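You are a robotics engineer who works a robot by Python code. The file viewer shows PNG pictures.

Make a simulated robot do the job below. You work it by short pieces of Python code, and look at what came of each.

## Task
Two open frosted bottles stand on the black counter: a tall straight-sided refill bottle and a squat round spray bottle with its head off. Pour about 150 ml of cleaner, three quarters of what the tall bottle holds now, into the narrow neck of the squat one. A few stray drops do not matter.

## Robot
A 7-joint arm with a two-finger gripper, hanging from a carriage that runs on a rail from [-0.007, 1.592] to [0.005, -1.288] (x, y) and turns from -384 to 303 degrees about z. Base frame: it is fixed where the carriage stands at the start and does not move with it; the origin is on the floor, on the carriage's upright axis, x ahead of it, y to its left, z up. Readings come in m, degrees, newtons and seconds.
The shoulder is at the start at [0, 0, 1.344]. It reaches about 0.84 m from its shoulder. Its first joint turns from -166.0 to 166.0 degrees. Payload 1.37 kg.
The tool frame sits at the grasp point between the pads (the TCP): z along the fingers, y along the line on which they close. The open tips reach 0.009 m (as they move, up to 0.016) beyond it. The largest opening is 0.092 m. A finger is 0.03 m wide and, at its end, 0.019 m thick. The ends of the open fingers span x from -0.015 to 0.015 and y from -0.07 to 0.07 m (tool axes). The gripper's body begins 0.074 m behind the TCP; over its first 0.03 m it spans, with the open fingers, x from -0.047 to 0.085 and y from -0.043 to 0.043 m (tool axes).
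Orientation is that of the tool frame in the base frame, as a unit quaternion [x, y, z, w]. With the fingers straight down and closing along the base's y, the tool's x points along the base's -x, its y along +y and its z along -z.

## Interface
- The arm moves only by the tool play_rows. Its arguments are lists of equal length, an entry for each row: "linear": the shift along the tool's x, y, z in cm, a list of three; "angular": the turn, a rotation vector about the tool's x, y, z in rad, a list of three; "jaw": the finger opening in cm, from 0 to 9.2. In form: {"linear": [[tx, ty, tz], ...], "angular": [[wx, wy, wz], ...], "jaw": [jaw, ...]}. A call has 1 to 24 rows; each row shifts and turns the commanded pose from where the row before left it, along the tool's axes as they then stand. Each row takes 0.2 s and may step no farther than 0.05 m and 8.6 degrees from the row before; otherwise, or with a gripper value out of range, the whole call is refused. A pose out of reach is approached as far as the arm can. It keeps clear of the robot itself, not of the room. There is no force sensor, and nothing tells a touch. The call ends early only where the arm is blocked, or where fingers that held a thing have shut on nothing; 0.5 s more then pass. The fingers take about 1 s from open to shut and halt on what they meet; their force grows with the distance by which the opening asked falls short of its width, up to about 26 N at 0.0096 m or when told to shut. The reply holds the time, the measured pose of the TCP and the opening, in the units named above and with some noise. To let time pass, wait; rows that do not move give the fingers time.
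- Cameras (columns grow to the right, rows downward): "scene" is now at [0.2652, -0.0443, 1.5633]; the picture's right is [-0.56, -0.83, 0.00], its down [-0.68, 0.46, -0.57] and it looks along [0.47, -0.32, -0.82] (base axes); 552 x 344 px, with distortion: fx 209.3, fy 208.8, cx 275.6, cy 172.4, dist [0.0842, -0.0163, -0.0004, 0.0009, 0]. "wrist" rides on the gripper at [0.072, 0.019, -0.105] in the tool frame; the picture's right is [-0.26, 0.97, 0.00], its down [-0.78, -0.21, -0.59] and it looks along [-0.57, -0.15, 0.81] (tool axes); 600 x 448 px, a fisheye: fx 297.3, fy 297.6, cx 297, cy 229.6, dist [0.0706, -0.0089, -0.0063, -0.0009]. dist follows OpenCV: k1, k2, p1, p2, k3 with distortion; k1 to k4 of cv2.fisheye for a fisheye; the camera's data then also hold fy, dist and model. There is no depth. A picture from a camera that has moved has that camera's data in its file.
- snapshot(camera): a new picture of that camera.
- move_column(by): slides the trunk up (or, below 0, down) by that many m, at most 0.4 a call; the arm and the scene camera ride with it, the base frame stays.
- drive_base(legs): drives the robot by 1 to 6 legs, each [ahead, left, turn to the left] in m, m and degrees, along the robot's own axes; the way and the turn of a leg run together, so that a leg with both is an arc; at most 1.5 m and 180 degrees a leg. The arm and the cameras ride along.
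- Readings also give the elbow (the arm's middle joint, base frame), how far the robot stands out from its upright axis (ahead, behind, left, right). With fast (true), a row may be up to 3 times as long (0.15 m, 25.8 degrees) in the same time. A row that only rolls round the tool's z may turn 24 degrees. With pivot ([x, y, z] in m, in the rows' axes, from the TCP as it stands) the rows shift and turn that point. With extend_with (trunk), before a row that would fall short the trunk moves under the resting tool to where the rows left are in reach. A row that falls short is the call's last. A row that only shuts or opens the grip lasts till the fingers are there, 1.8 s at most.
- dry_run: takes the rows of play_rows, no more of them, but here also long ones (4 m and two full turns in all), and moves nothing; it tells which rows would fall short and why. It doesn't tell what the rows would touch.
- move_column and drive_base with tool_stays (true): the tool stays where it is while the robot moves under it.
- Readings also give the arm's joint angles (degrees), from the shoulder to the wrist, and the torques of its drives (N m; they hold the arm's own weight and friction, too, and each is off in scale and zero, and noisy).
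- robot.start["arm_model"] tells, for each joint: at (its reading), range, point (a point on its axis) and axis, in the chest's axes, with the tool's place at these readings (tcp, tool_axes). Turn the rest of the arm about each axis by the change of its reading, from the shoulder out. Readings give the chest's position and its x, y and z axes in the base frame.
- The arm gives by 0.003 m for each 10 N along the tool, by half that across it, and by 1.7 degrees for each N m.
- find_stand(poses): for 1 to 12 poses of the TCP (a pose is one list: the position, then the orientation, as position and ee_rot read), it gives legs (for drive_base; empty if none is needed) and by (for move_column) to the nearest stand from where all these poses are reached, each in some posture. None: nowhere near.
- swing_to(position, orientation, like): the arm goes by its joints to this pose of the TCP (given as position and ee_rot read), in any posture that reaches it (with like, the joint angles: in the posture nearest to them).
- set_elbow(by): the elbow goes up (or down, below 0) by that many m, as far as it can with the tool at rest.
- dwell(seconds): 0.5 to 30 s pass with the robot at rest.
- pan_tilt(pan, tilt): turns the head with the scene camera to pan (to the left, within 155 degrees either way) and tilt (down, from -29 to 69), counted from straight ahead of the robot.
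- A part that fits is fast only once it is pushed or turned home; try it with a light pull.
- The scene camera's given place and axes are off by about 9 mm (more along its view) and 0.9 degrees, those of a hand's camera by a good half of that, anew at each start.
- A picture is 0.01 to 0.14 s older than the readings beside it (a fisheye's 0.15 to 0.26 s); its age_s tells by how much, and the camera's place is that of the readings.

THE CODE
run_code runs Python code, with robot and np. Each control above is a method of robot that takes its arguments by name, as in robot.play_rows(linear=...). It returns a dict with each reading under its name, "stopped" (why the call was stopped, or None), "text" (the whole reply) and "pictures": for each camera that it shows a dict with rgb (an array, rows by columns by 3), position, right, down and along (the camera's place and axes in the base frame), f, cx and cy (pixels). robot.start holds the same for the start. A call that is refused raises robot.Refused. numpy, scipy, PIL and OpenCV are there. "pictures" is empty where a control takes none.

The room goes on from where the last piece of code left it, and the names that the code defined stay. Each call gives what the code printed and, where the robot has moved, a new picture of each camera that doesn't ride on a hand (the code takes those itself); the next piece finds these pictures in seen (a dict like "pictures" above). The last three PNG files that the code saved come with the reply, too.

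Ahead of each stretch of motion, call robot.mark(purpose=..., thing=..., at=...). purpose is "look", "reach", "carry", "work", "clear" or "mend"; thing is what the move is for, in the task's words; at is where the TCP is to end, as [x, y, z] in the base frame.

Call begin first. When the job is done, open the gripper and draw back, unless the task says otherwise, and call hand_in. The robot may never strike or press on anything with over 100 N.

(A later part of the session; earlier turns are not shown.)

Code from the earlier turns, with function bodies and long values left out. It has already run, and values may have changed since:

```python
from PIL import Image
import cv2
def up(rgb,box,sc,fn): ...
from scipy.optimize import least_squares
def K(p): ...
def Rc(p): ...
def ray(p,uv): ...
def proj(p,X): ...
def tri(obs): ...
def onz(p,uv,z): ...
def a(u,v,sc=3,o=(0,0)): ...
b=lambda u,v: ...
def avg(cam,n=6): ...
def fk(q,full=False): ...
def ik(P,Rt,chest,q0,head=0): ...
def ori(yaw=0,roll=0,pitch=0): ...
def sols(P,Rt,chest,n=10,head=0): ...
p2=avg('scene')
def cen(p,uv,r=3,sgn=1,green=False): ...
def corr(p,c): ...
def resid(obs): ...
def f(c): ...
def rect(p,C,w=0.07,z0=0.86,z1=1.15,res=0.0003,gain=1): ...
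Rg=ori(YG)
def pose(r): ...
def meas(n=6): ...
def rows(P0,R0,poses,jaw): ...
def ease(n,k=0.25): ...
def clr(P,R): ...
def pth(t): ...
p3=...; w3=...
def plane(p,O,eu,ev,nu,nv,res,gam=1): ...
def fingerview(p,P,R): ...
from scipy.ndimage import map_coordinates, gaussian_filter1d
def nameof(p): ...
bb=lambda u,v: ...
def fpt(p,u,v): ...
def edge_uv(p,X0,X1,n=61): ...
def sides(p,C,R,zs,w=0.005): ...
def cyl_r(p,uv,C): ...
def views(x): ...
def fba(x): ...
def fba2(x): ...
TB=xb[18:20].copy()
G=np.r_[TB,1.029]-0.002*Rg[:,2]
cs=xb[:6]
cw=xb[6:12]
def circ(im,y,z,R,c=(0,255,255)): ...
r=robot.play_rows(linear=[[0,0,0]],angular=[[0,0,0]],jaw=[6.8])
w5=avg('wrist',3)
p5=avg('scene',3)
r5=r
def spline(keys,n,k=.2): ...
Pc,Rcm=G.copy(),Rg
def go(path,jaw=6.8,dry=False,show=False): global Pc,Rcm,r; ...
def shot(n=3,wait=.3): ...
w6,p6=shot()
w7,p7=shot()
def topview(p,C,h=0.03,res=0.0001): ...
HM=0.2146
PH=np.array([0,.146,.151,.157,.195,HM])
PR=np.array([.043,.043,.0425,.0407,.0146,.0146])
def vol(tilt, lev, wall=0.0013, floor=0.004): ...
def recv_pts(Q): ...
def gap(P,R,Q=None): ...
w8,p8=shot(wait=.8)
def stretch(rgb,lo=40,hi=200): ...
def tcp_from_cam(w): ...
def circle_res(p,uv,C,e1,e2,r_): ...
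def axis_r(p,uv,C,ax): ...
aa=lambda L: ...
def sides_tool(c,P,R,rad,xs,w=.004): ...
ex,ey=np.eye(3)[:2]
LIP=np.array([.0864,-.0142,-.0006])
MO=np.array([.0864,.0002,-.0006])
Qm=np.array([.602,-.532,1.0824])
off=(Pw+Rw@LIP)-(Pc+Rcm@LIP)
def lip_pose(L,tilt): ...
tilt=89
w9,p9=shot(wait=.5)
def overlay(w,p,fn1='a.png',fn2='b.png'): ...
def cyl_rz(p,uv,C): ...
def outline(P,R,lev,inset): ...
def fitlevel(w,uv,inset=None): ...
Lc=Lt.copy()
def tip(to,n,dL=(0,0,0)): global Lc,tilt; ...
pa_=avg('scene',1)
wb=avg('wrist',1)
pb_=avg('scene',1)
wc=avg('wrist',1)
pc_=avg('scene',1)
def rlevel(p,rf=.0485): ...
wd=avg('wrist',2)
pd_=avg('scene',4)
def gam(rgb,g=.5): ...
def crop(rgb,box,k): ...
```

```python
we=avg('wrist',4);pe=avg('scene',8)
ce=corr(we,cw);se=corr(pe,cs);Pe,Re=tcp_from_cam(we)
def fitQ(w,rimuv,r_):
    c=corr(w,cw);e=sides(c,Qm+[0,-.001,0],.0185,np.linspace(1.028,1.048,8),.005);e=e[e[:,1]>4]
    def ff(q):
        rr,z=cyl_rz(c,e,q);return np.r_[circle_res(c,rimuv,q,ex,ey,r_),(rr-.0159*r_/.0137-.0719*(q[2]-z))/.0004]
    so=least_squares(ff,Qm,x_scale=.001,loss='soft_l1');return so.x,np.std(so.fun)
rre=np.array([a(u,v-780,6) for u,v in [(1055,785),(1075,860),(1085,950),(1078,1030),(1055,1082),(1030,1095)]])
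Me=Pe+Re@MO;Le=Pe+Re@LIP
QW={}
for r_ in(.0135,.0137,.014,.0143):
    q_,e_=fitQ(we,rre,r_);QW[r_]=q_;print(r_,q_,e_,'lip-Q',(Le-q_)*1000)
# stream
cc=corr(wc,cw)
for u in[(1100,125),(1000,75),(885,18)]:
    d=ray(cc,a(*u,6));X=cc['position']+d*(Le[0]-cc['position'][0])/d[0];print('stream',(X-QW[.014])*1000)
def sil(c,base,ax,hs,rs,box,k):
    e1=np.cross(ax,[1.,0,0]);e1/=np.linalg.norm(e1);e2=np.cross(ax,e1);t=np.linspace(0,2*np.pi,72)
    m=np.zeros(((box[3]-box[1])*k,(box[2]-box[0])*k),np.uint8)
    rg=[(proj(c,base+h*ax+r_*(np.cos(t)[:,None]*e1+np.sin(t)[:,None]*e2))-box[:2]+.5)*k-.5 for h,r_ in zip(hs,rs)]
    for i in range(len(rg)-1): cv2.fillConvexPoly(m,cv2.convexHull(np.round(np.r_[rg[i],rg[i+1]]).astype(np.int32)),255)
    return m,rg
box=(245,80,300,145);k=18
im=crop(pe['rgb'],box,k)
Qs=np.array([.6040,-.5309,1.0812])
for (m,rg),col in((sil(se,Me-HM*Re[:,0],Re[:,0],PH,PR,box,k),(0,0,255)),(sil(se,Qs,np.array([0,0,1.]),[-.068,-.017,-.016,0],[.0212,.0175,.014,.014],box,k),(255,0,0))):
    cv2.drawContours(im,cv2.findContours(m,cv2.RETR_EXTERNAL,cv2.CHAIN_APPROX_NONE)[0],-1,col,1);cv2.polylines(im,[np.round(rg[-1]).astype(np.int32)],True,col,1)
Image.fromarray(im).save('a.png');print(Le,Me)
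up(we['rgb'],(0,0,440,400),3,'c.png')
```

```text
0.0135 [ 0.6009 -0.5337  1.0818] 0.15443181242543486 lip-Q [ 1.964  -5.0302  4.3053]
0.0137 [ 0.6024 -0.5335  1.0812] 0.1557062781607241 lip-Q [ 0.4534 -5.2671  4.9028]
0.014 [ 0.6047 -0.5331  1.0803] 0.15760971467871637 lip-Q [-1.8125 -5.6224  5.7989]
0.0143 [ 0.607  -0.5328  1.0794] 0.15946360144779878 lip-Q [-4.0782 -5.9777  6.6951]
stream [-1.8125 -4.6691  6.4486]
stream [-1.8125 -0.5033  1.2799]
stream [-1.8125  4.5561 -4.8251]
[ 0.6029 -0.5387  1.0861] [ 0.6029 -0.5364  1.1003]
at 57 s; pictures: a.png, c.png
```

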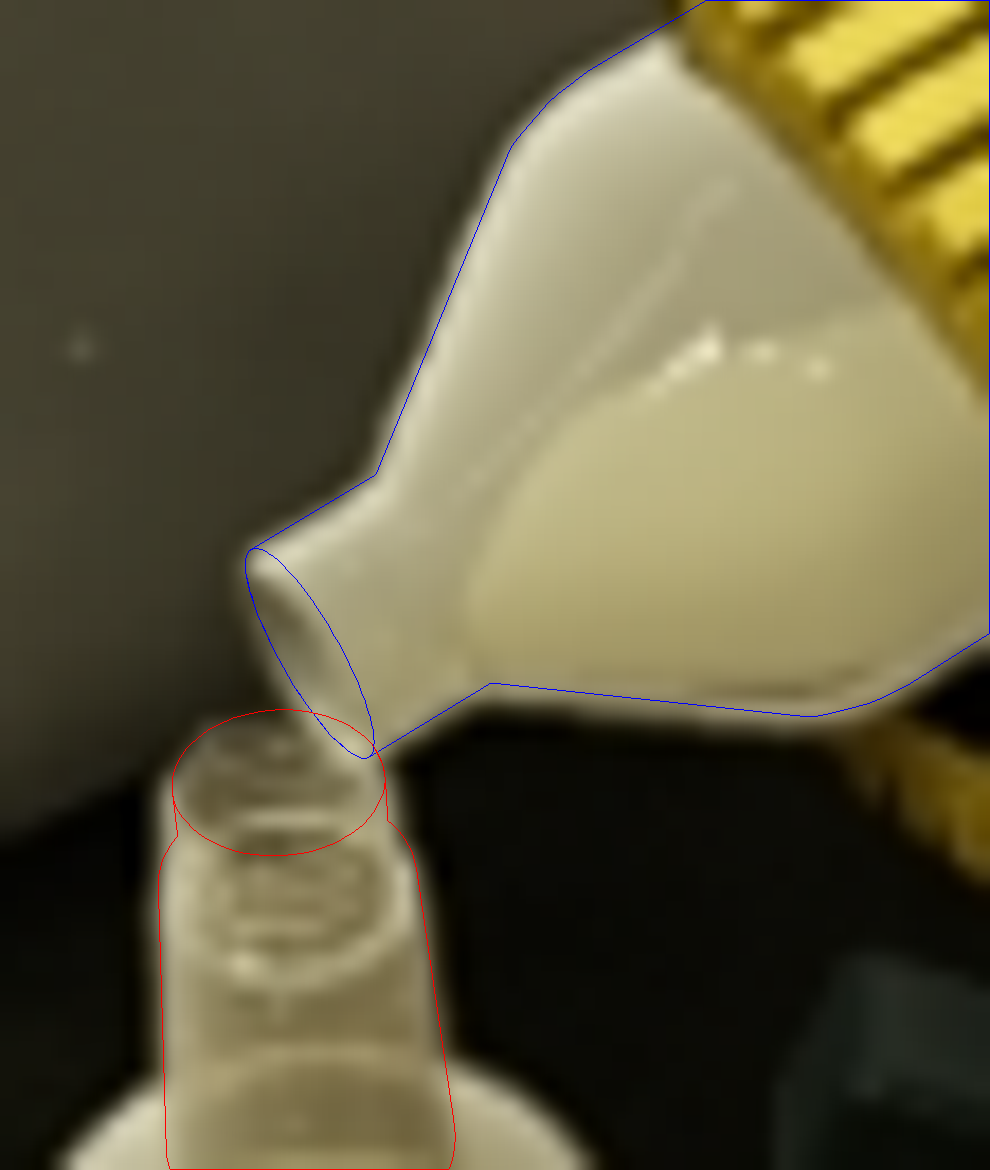

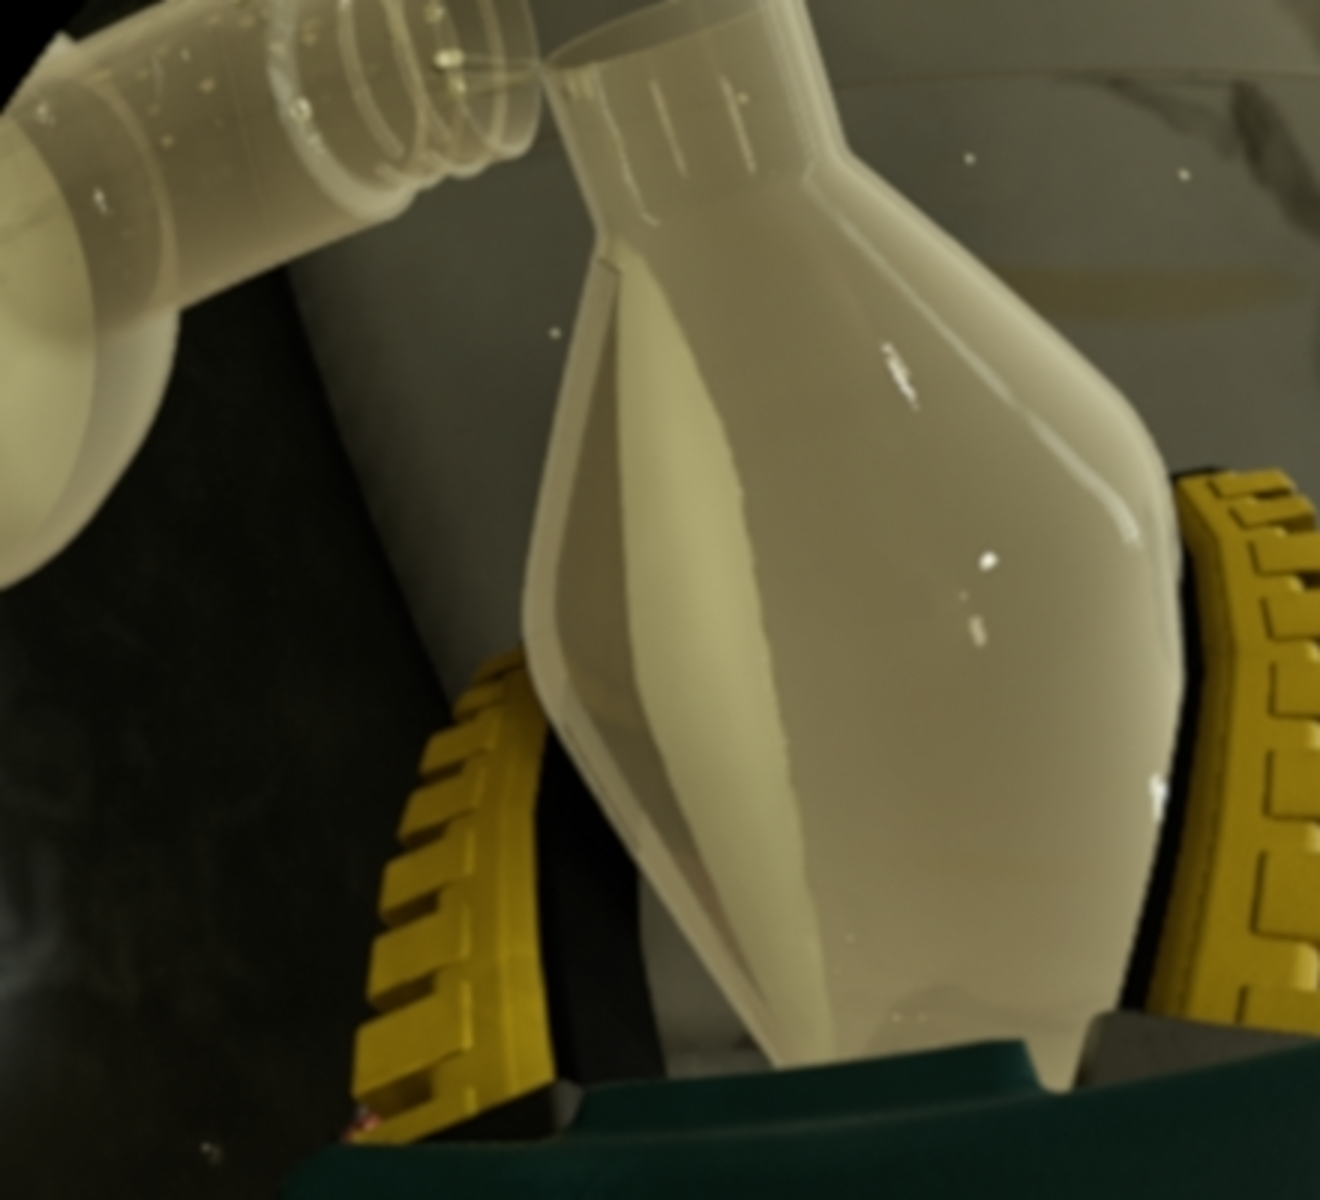

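```python
uvl=np.array([a(u,v,3) for u,v in [(660,285),(700,370),(738,470),(760,590),(783,720),(810,890),(618,300),(620,420),(628,580),(640,690),(690,830),(760,980)]])
for ins in(None,.0045):
    tl,x_,e_=fitlevel(we,uvl,ins);print(tl,x_,e_,[round(vol(tl,x_[0]/1000,wl),1) for wl in(.0013,.002,.003)],'weir',-.0133*np.sin(np.radians(tl))-.0196*np.cos(np.radians(tl)))
def prof(c,C,z0,z1,w=.008,u0=0):
    d=np.r_[np.array(C[:2])-c['position'][:2],0];D=np.linalg.norm(d);d/=D;rt=np.array([d[1],-d[0],0])
    zs=np.arange(z0,z1,.0001);X=np.r_[C[:2],0]+zs[:,None,None]*np.array([0,0,1.])+(u0+np.linspace(-w,w,9))[None,:,None]*rt
    uv=proj(c,X.reshape(-1,3));g=np.median(map_coordinates(c['rgb'].astype(float)[...,1],[uv[:,1],uv[:,0]],order=3).reshape(len(zs),-1),1)
    return zs,g,D
from scipy.signal import find_peaks
def edges_recv(c,C,sm=14):
    zs,g,D=prof(c,C,.855,1.03);dg=gaussian_filter1d(g,sm,order=1)*10
    return D,c['position'][2],[(round(zs[i],4).item(),round(dg[i],1).item()) for i in find_peaks(np.abs(dg),height=1.0)[0]]
for p in(p2,p9,pd_,pe): print(edges_recv(corr(p,cs),Qs))
for w in(w6,w7): print(edges_recv(corr(w,cw),Qm,8))
Image.fromarray(np.hstack([stretch(rect(corr(p,cs),Qs,w=.06,z0=.84,z1=1.11,res=.00025),80,220) for p in (p9,pe)]+[rect(corr(w9,cw),[.6047,-.5325],w=.06,z0=.84,z1=1.11,res=.00025),rect(ce,QW[.014],w=.06,z0=.84,z1=1.11,res=.00025)])).save('a.png')
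```

```text
99.29308005696825 [-7.8865  4.7081] 1.0233325670793392 [np.float64(97.6), np.float64(89.7), np.float64(79.2)] weir -0.009960341739343223
99.29308005696825 [-7.8713  2.5   ] 1.0467907002853376 [np.float64(97.7), np.float64(89.9), np.float64(79.4)] weir -0.009960341739343223
(np.float64(0.38504937709764525), np.float64(1.4251917401571108), [(0.8744, 3.9), (0.9015, 1.8), (0.9841, -3.2), (0.9952, -9.7), (1.0274, 5.9)])
(np.float64(0.38518409861674047), np.float64(1.4213913381520955), [(0.8753, 3.9), (0.9018, 1.5), (0.9359, 1.2), (0.9761, 1.5), (0.9835, -3.8), (0.9952, -8.4), (1.0277, 7.0)])
(np.float64(0.3850490163030969), np.float64(1.4213914979526123), [(0.8859, 2.7), (0.9005, 2.0), (0.9366, 2.3), (0.9424, 1.1), (0.9858, -3.7), (1.0097, -5.7), (1.0275, 4.8)])
(np.float64(0.3850490163030969), np.float64(1.4213914979526125), [(0.8866, 3.9), (0.9015, 1.7), (0.9364, 1.9), (0.9748, 1.2), (0.9852, -3.7), (1.0103, -7.2), (1.0277, 5.4)])
(np.float64(0.2499225657127428), np.float64(1.1918270070633257), [(0.8908, 8.9), (0.9186, 1.2), (0.9224, 1.3), (0.9505, 1.3), (0.9549, 2.8), (0.9837, 1.2), (0.9869, -15.7), (0.9959, -4.4), (1.012, 1.0), (1.0224, 2.7), (1.027, -4.0)])
(np.float64(0.2359705070373625), np.float64(1.1933292028610316), [(0.885, 8.7), (0.9119, 1.1), (0.9518, 1.6), (0.9852, 1.5), (0.9883, -15.4), (0.9934, -1.7), (1.0143, 1.6), (1.0235, 2.7), (1.027, -3.7)])
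at 57 s; pictures: a.png
```

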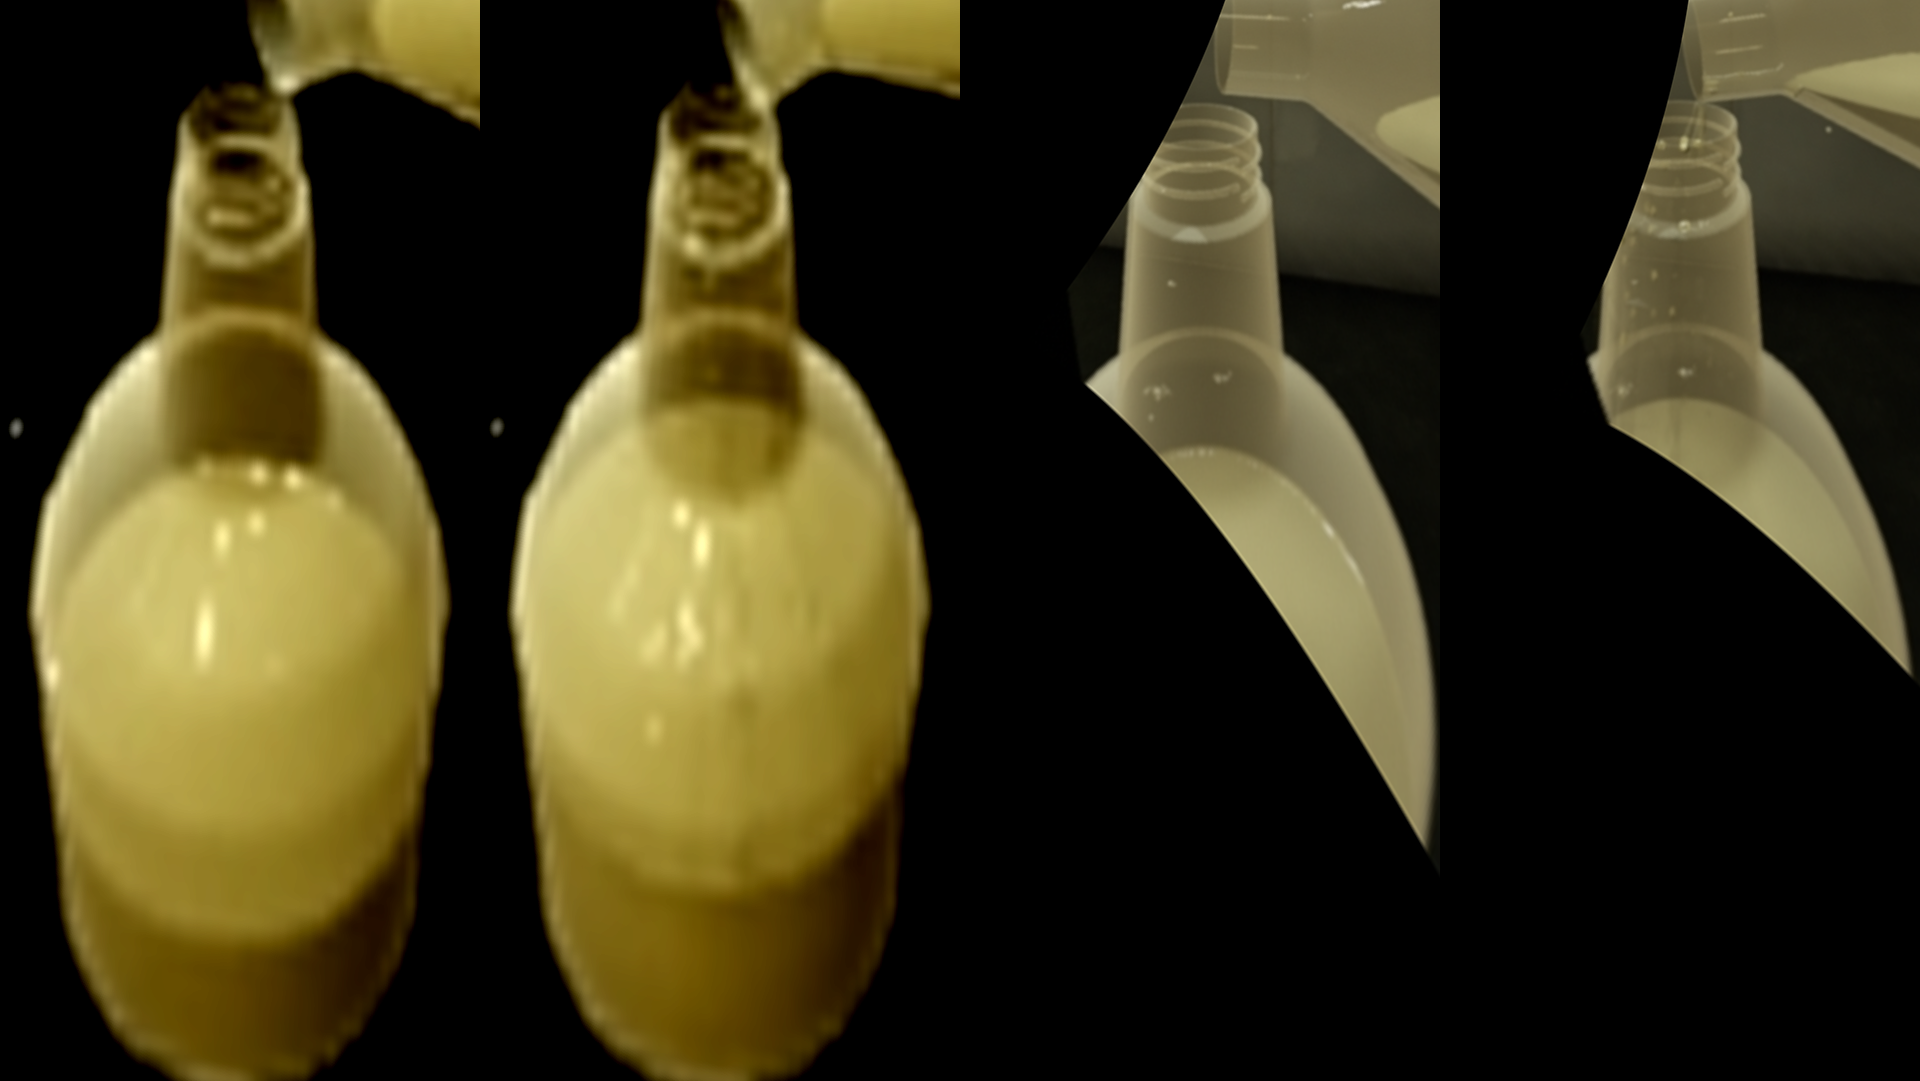

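```python
for t in (102,103,103.5,104,104.5,105):
    print(t,round(vol(t,-.0133*np.sin(np.radians(t))-.0196*np.cos(np.radians(t))+.0021),1))
tip(101.6,22,(2.3,0.3,-2.5))
wf=avg('wrist',1)
tip(103.9,22)
wg=avg('wrist',1);pg=avg('scene',1)
robot.dwell(seconds=2)
wh=avg('wrist',2);ph=avg('scene',3)
def rvol(p):
    c=corr(p,cs);zs,g,D=prof(c,Qs,.865,1.024,w=.012);dg=gaussian_filter1d(g,14,order=1);H=c['position'][2]
    m=zs<.899;n_=zs[m][np.argmax(dg[m])];m=zs>.99;f_=zs[m][np.argmin(dg[m])]
    A,B=H-n_,H-f_;rho=(A-B)/(A+B);return round(n_,4),round(f_,4),round(rho*D,4),round(H-B*(1+rho),4)
for p in(p9,pe,pg,ph):print(np.array(rvol(p)))
Image.fromarray(np.hstack([crop(gam(p['rgb']),(232,105,297,200),9) for p in (pe,pg,ph)])).save('a.png')
Image.fromarray(np.vstack([crop(stretch(w['rgb'],20,200),(0,0,240,110),6) for w in (wf,wg)])).save('b.png')
up(wh['rgb'],(0,0,440,400),3,'c.png')
```

```text
102 66.8
103 58.6
103.5 55.0
104 51.7
104.5 48.6
105 45.8
t 65.2 stopped None pos [ 0.6043 -0.619   1.1146] err [ 1.7813 -0.3001  0.727 ] [ 0.01 -0.23  0.02] w 0.0843 q [35.8, 19.1, 46.7, 57.8, 52.8, -47.4, 36.7]
t 70.4 stopped None pos [ 0.6044 -0.6167  1.117 ] err [ 1.8813  0.6785 -0.1298] [0.06 0.06 0.05] w 0.0843 q [35.6, 19.2, 47.0, 58.0, 51.7, -47.9, 35.7]
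[0.8755 0.9951 0.0474 0.9427]
[0.8865 1.0103 0.0504 0.9565]
[0.8925 1.0139 0.0499 0.9611]
[0.8927 1.0145 0.0501 0.9615]
at 76 s; pictures: scene, a.png, b.png, c.png
```

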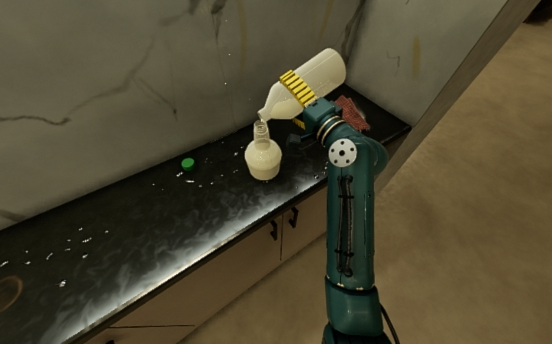

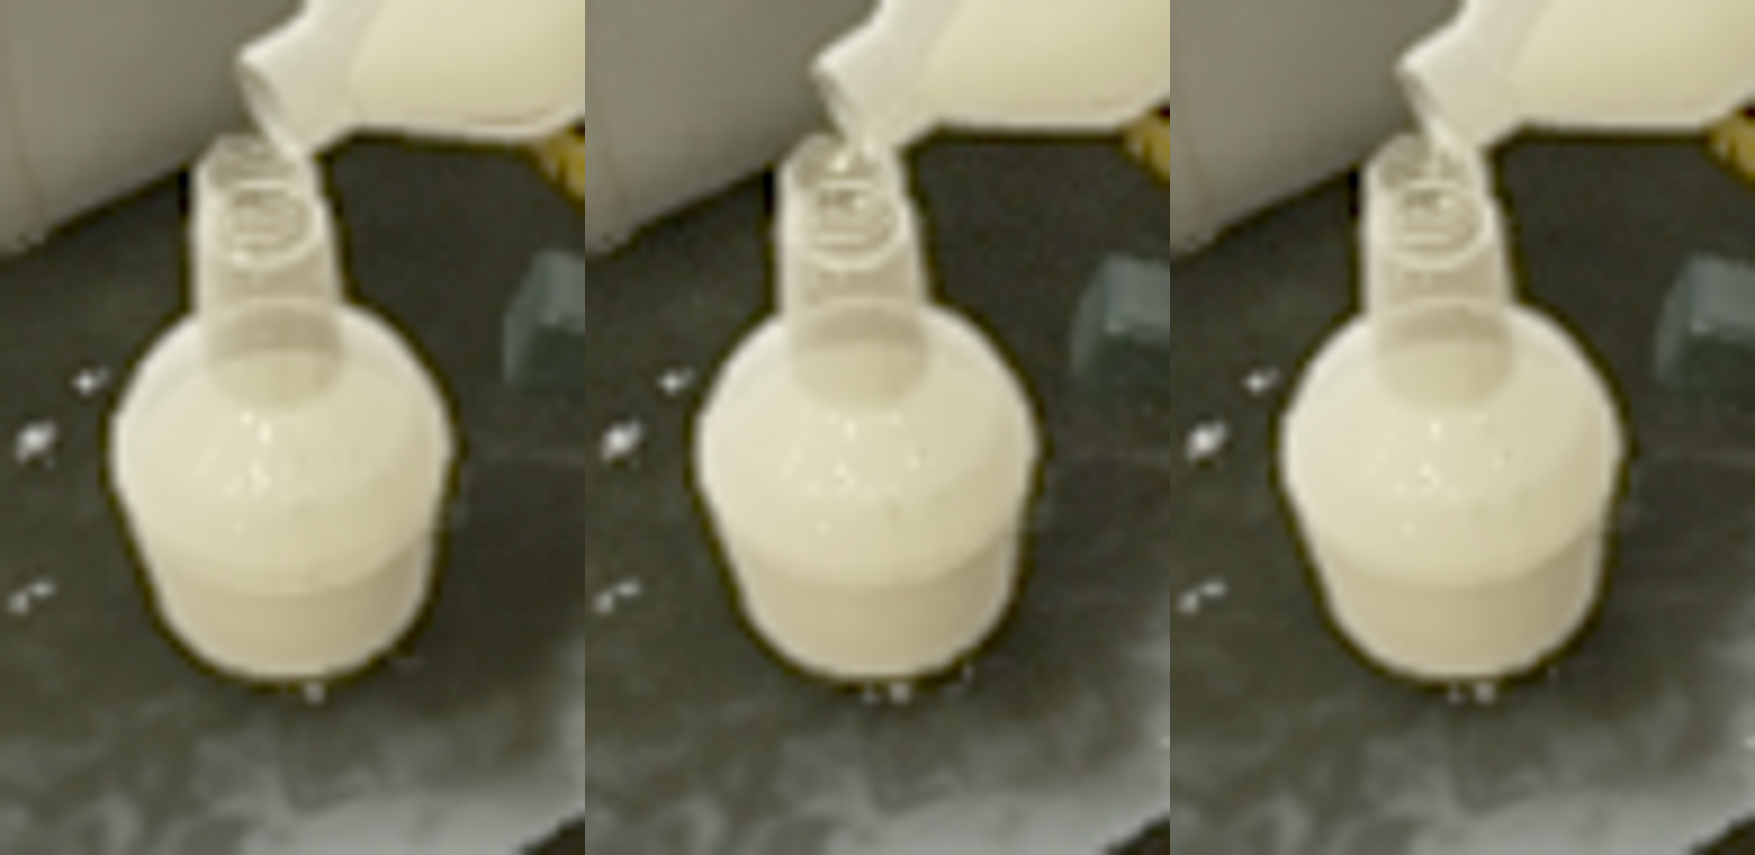

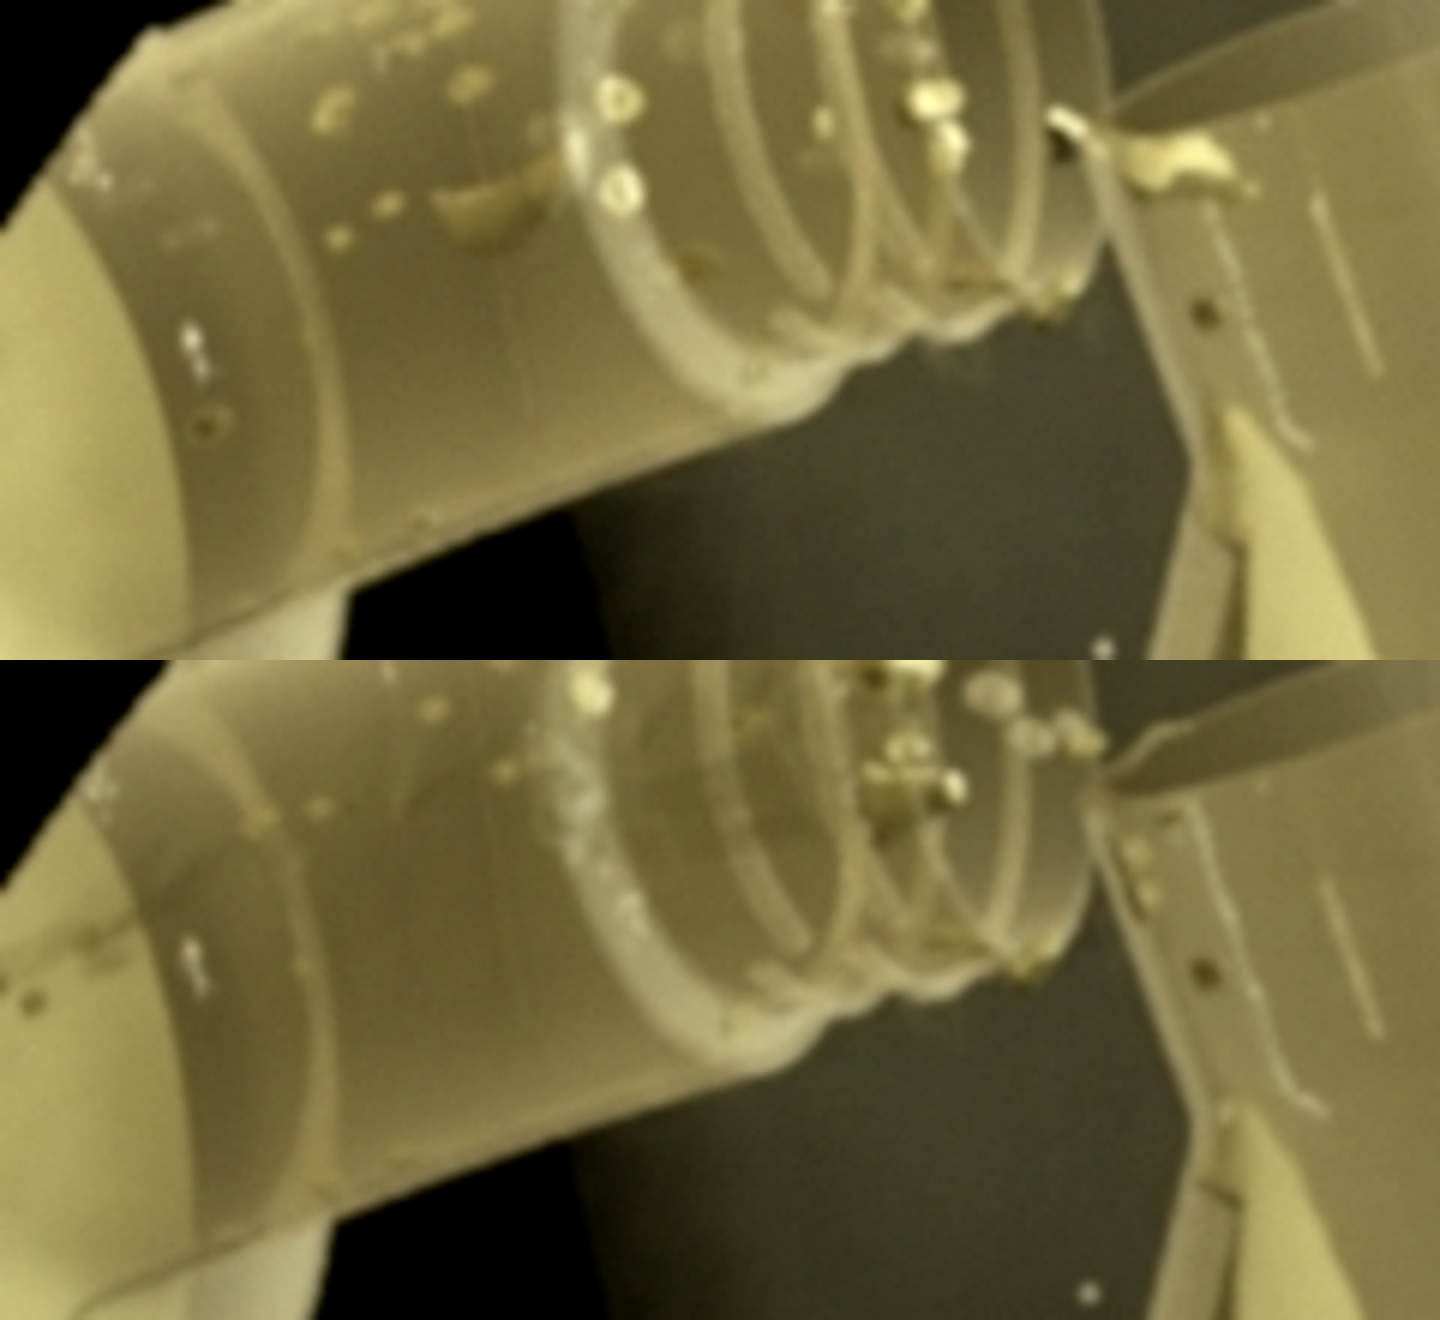

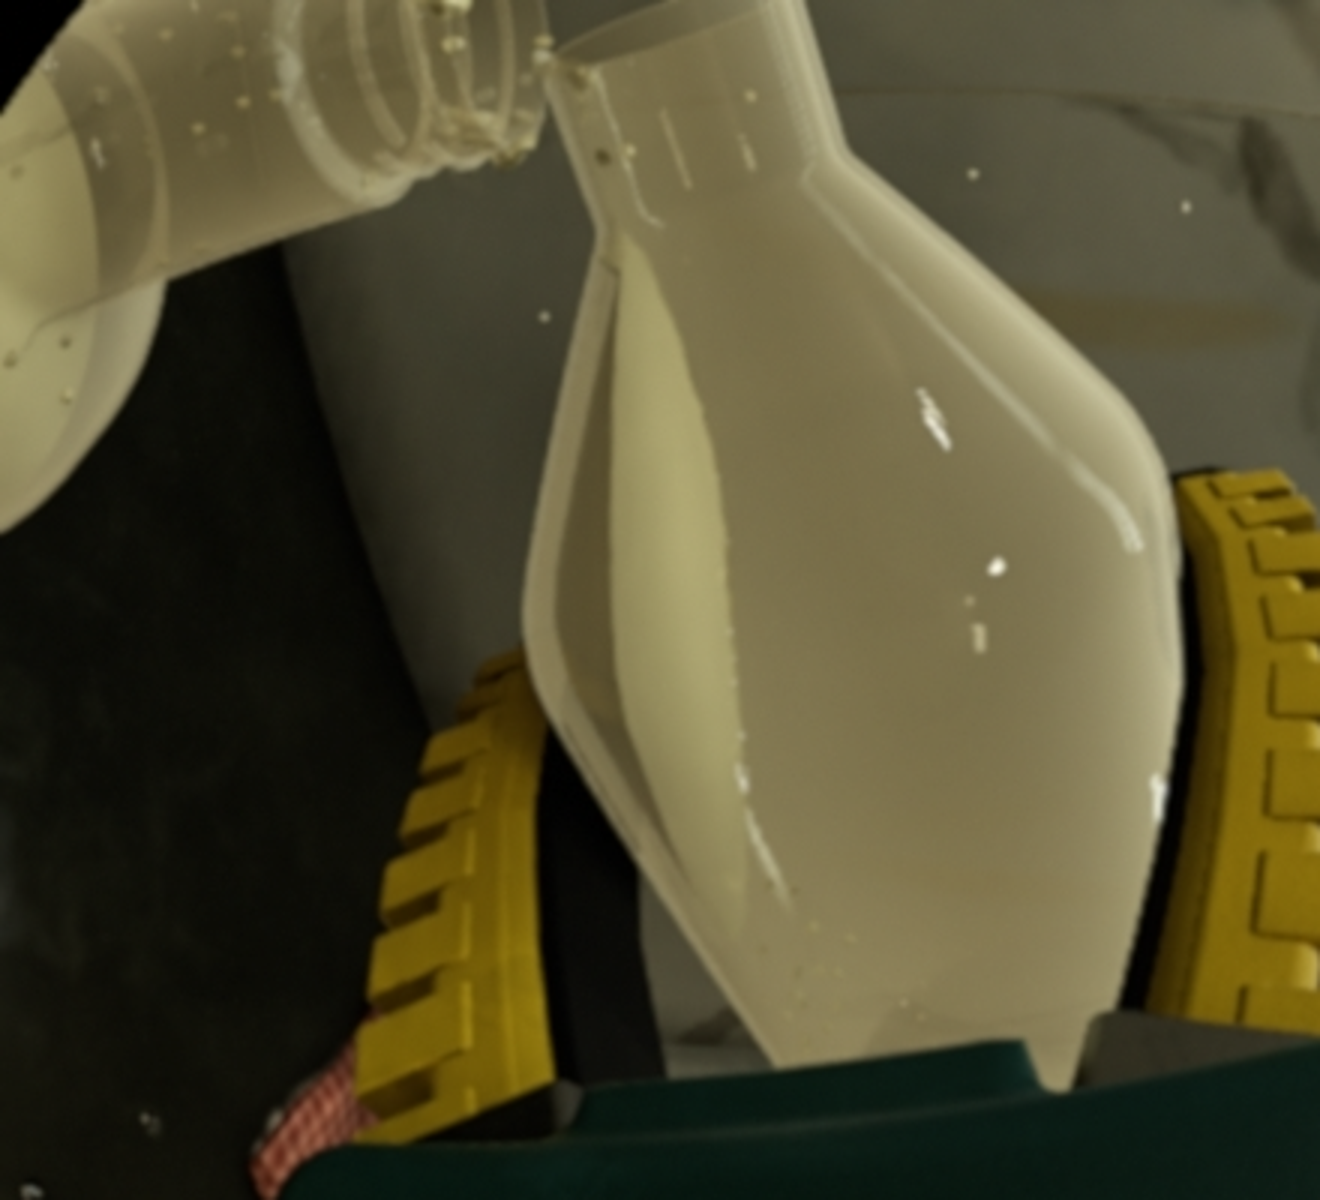

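```python
uvl=np.array([a(u,v,3) for u,v in [(655,280),(685,350),(712,450),(727,560),(736,690),(745,850),(614,320),(610,420),(611,560),(620,690),(650,800),(700,895)]])
tl,x_,e_=fitlevel(wh,uvl,.0045);left=vol(tl,x_[0]/1000);print(tl,x_,e_,left)
if left<58:
    L1=Lc+[0,0.001,0.007]
    go([lip_pose(Lc+(L1-Lc)*t,tilt+(82-tilt)*t) for t in ease(10,.35)]);tilt=82;Lc=L1
    wi=avg('wrist',1);pi_=avg('scene',4);print(np.array(rvol(pi_)))
    up(wi['rgb'],(0,0,600,448),2,'c.png')
```

```text
103.72407669343724 [-5.9772  2.5   ] 1.1784668320152216 54.8150226575453
t 81.9 stopped None pos [ 0.605  -0.6233  1.0923] err [2.4813 0.1553 0.6729] [-0.26 -0.06  0.05] w 0.0843 q [36.6, 18.2, 47.3, 54.7, 55.9, -46.1, 51.9]
[0.895  1.0146 0.0493 0.9625]
at 84 s; pictures: scene, c.png
```

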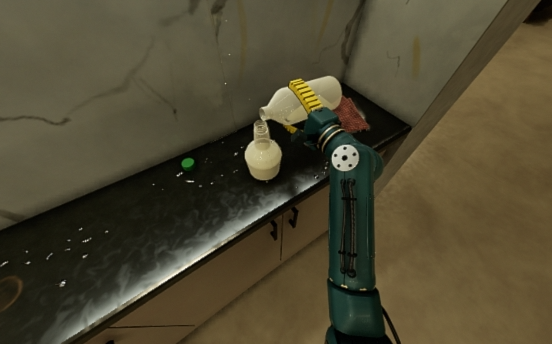

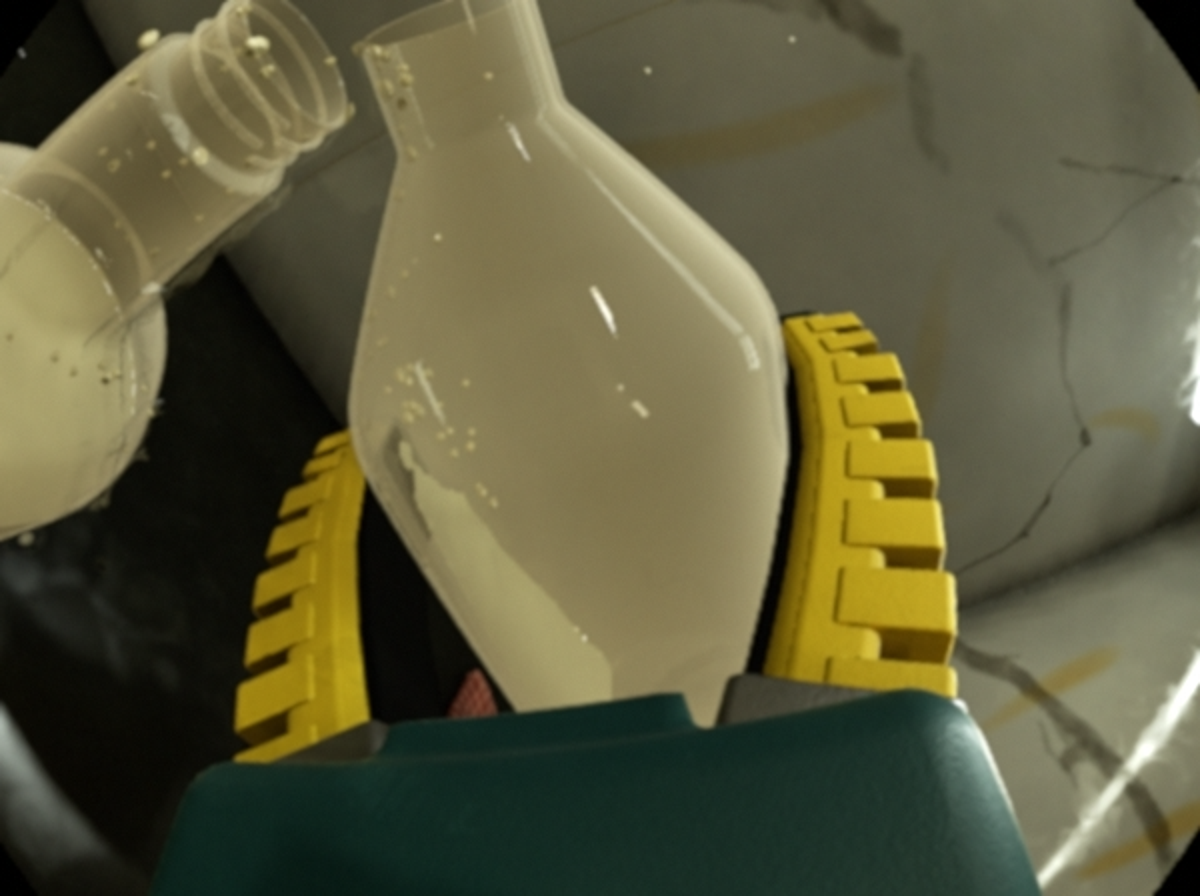

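```python
robot.mark(purpose='carry',thing='tall refill bottle',at=G.tolist())
k4=[[*Pc,0,-82],[0.592,-0.630,1.108,0,-64],[0.535,-0.635,1.125,0,-33],[0.483,-0.56,1.132,3,-8],[0.478,-0.47,1.128,9,0],[0.487,-0.35,1.121,17.5,0]]
pk=spline(k4,24,.17)
print([round(float(gap(P+off,R,np.array([.604,-.532,1.081]))),3) for P,R in pk],np.degrees(np.linalg.norm(rows(Pc,Rcm,pk,6.8)['angular'],axis=1)).max())
assert min(gap(P+off,R,np.array([.604,-.532,1.081])) for P,R in pk)>.009
go(pk,dry=True)
wj,pj=shot(2,.1)
up(gam(wj['rgb'],.7),(0,0,600,448),2,'a.png')
Image.fromarray(np.hstack([rect(corr(w,cw),Qm,w=0.075,z0=.83,z1=1.11,res=0.00025) for w in (w6,wj)])).save('b.png')
print(edges_recv(corr(wj,cw),Qm,8))
```

```text
[0.013, 0.022, 0.032, 0.034, 0.033, 0.038, 0.049, 0.061, 0.069, 0.065, 0.053, 0.046, 0.041, 0.039, 0.042, 0.048, 0.055, 0.065, 0.076, 0.088, 0.102, 0.112, 0.12, 0.123] 8.392896287592588
t 88.9 stopped None pos [ 0.4876 -0.3515  1.1214] err [ 0.6 -1.5  0.4] [-0.33  0.03  0.08] w 0.0843 q [15.2, -42.5, 84.2, 88.6, 44.8, -50.2, 147.2]
(np.float64(0.24398815048026862), np.float64(1.1913289895219876), [(0.9103, 6.8), (0.9172, 1.1), (0.9519, 1.1), (0.9738, 1.0), (0.9941, -2.9), (0.997, -2.1), (1.0047, -13.4), (1.013, 1.0), (1.0219, 3.0), (1.026, -3.1)])
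at 89 s; pictures: scene, a.png, b.png
```

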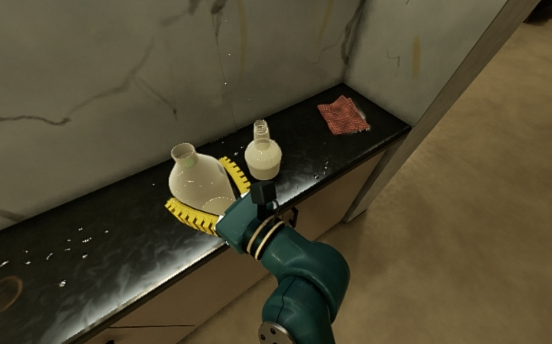

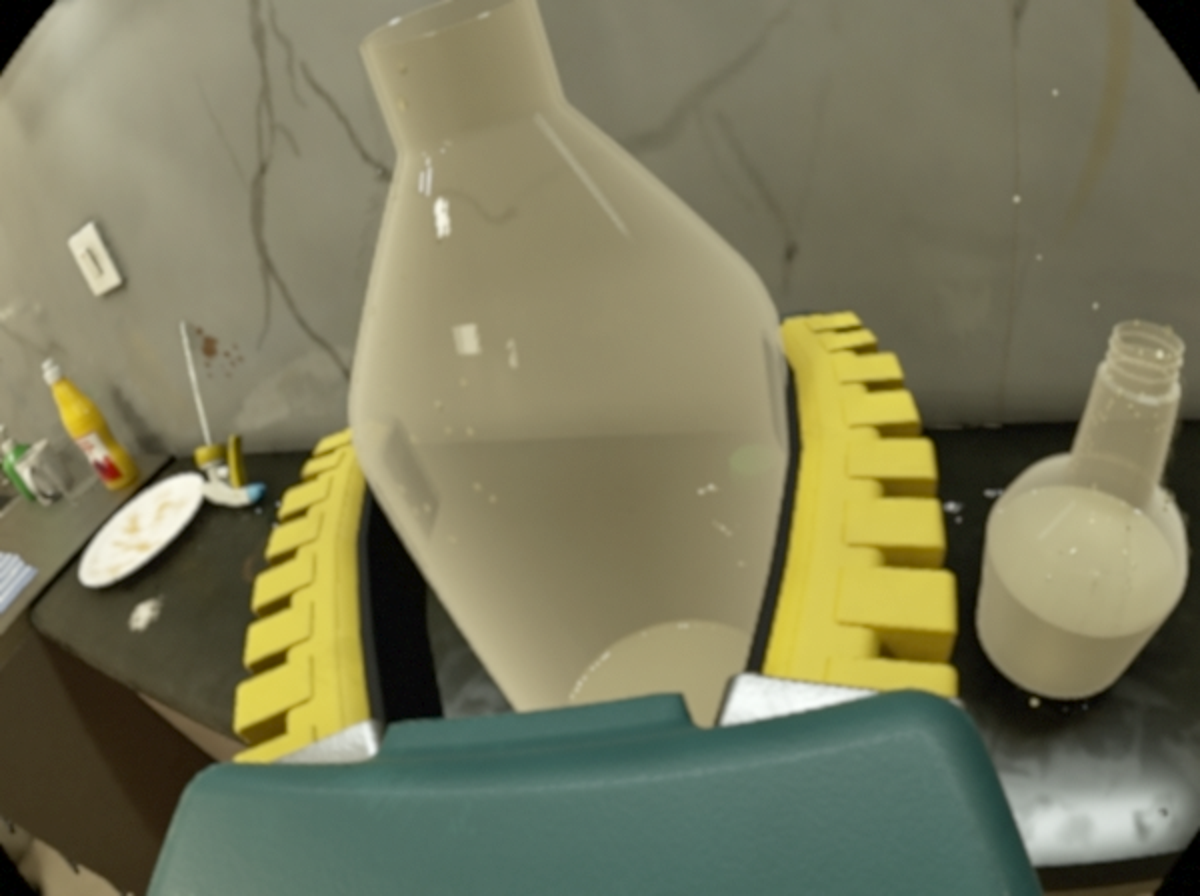

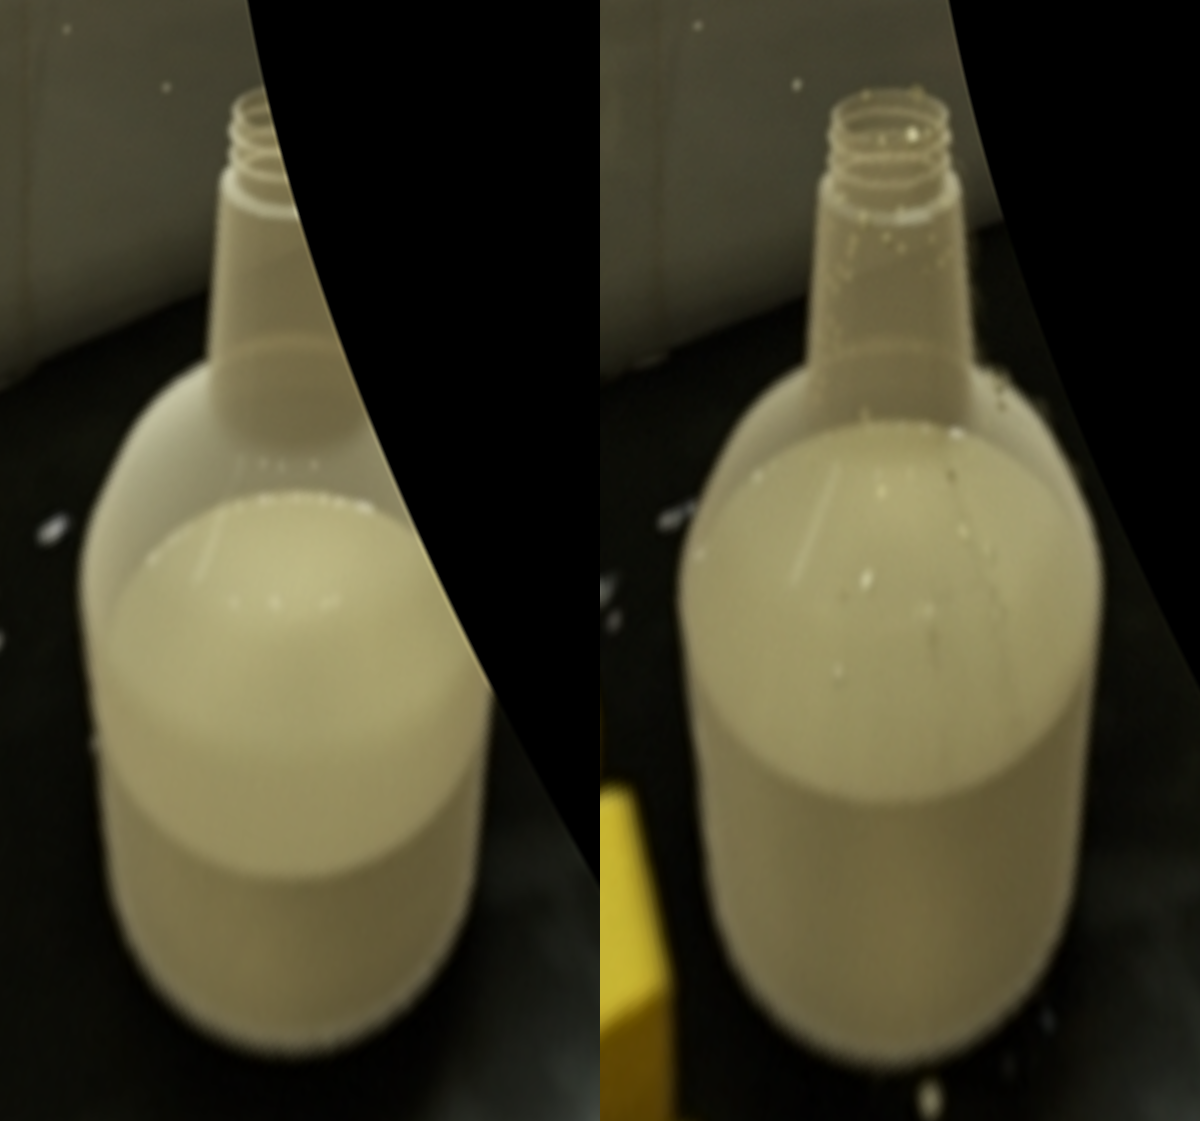

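```python
k5=[k4[-1],[0.52,-0.21,1.10,30,0],[G[0]-.0005,G[1]-.001,1.056,35,0],[G[0],G[1],G[2]+.004,35,0]]
pl=spline(k5,18,.33)+[(G+[0,0,dz],Rg) for dz in(.002,.0005,-.0007)]
go(pl,dry=True)
wk,pk_=shot(1,.2)
print(wk['position']-w5['position'],r['joint torques'],r5['joint torques'])
Image.fromarray(np.hstack([w5['rgb'],wk['rgb']])).save('a.png')
Image.fromarray(np.hstack([crop(p['rgb'],(20,200,170,310),5) for p in(p5,pk_)])).save('b.png')
```

```text
t 93.3 stopped None pos [ 0.5444 -0.147   1.0297] err [ 1.3204 -1.6371  1.4   ] [-0.21 -0.15  0.13] w 0.0839 q [-10.5, -27.3, 71.8, 71.0, 46.9, -34.8, 138.4]
[ 0.001  -0.0027  0.0008] [0.43, 8.69, 14.23, 8.25, 0.07, 1.05, 0.03] [-0.43, 7.92, 14.59, 8.19, -0.06, 0.9, 0.07]
at 93 s; pictures: scene, a.png, b.png
```

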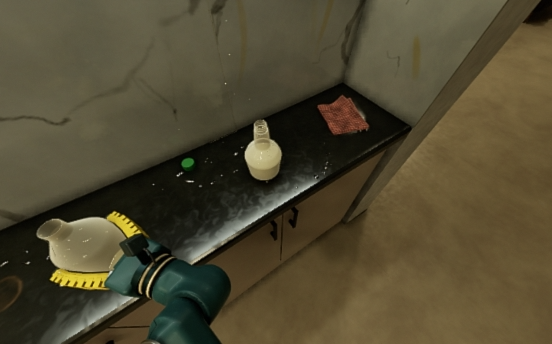

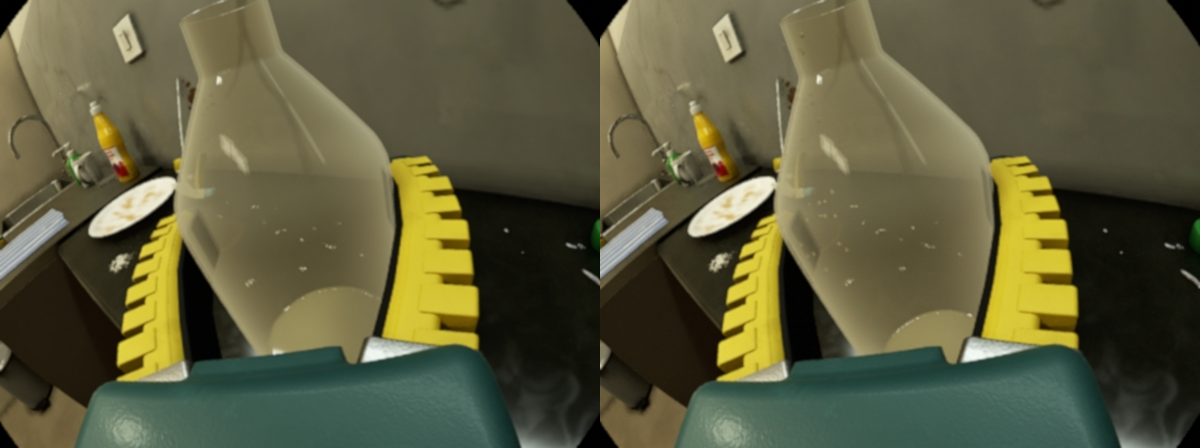

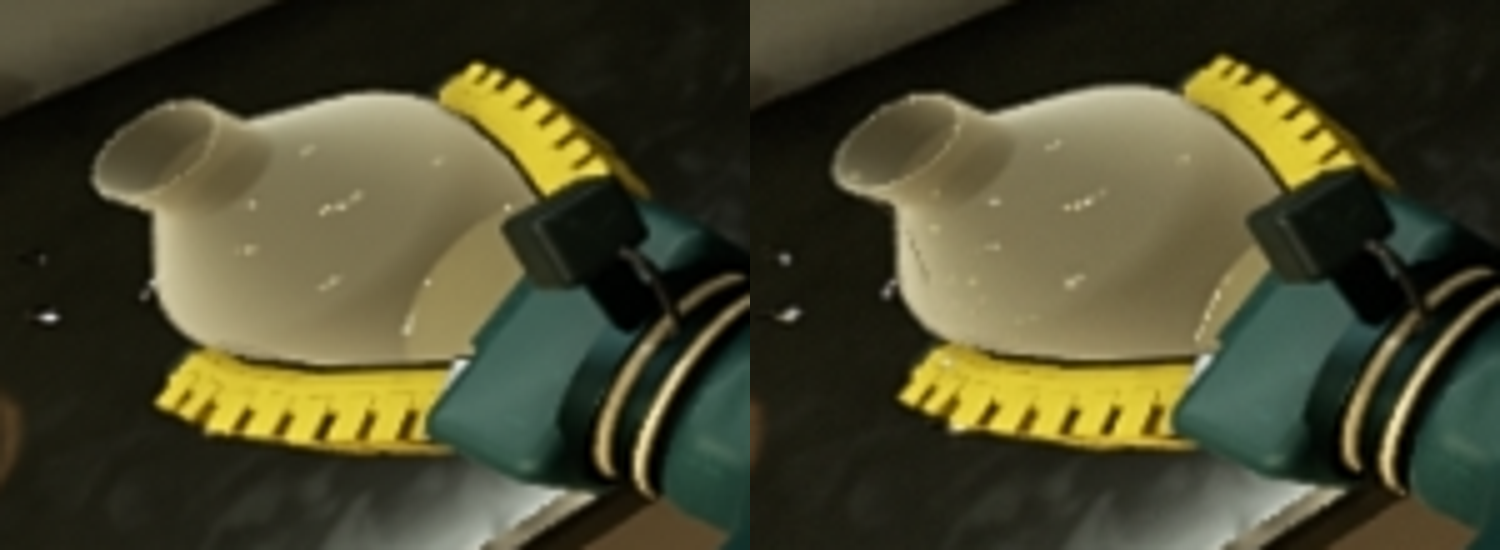

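```python
go([(G+[0,0,-.0016],Rg)])
E_=G-0.13*Rg[:,2]+[0,0,.01]
robot.mark(purpose='clear',thing='tall refill bottle',at=E_.tolist())
r=robot.play_rows(linear=[[0,0,0]],angular=[[0,0,0]],jaw=[9.2]);print(r['width'])
assert r['width']>.09
A_=Pc.copy()
go([(A_+(E_-A_)*t,Rg) for t in ease(9,.4)],jaw=9.2)
wl,pl_=shot(3,.3)
Image.fromarray(np.hstack([rect(corr(w,cw),TB,w=0.06,z0=.84,z1=1.13,res=0.00025) for w in(w3,wl)])).save('a.png')
up(pl_['rgb'],(0,0,552,344),3,'b.png')
Image.fromarray(np.hstack([crop(gam(p['rgb']),(225,105,305,205),9) for p in (p3,pl_)])).save('c.png')
for w in(w3,wl):print(edges_recv(corr(w,cw),TB,8))
print(np.array(rvol(p3)),np.array(rvol(pl_)))
```

```text
t 93.6 stopped None pos [ 0.5444 -0.1471  1.0296] err [ 1.3204 -1.7371  2.2   ] [-0.26 -0.25  0.08] w 0.0839 q [-10.4, -27.3, 71.8, 71.0, 46.9, -34.8, 138.5]
0.0918
t 96.4 stopped None pos [ 0.4388 -0.2207  1.0394] err [ 2.2102 -0.7721  0.4   ] [-0.13 -0.13  0.05] w 0.0918 q [4.1, -52.4, 72.1, 99.9, 58.7, -47.5, 131.8]
(np.float64(0.20134994822560917), np.float64(1.096430908081695), [(0.8565, -2.7), (0.8991, 16.1), (0.9671, -20.4), (1.0221, 2.5)])
(np.float64(0.23451822960727906), np.float64(1.1075305386801502), [(0.8572, 14.0), (0.8624, -1.2), (0.8683, 17.0), (0.941, -19.2), (1.0241, 3.1)])
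[0.8743 0.9949 0.0473 0.942 ] [0.8965 1.0147 0.0488 0.9631]
at 96 s; pictures: scene, a.png, b.png, c.png
```

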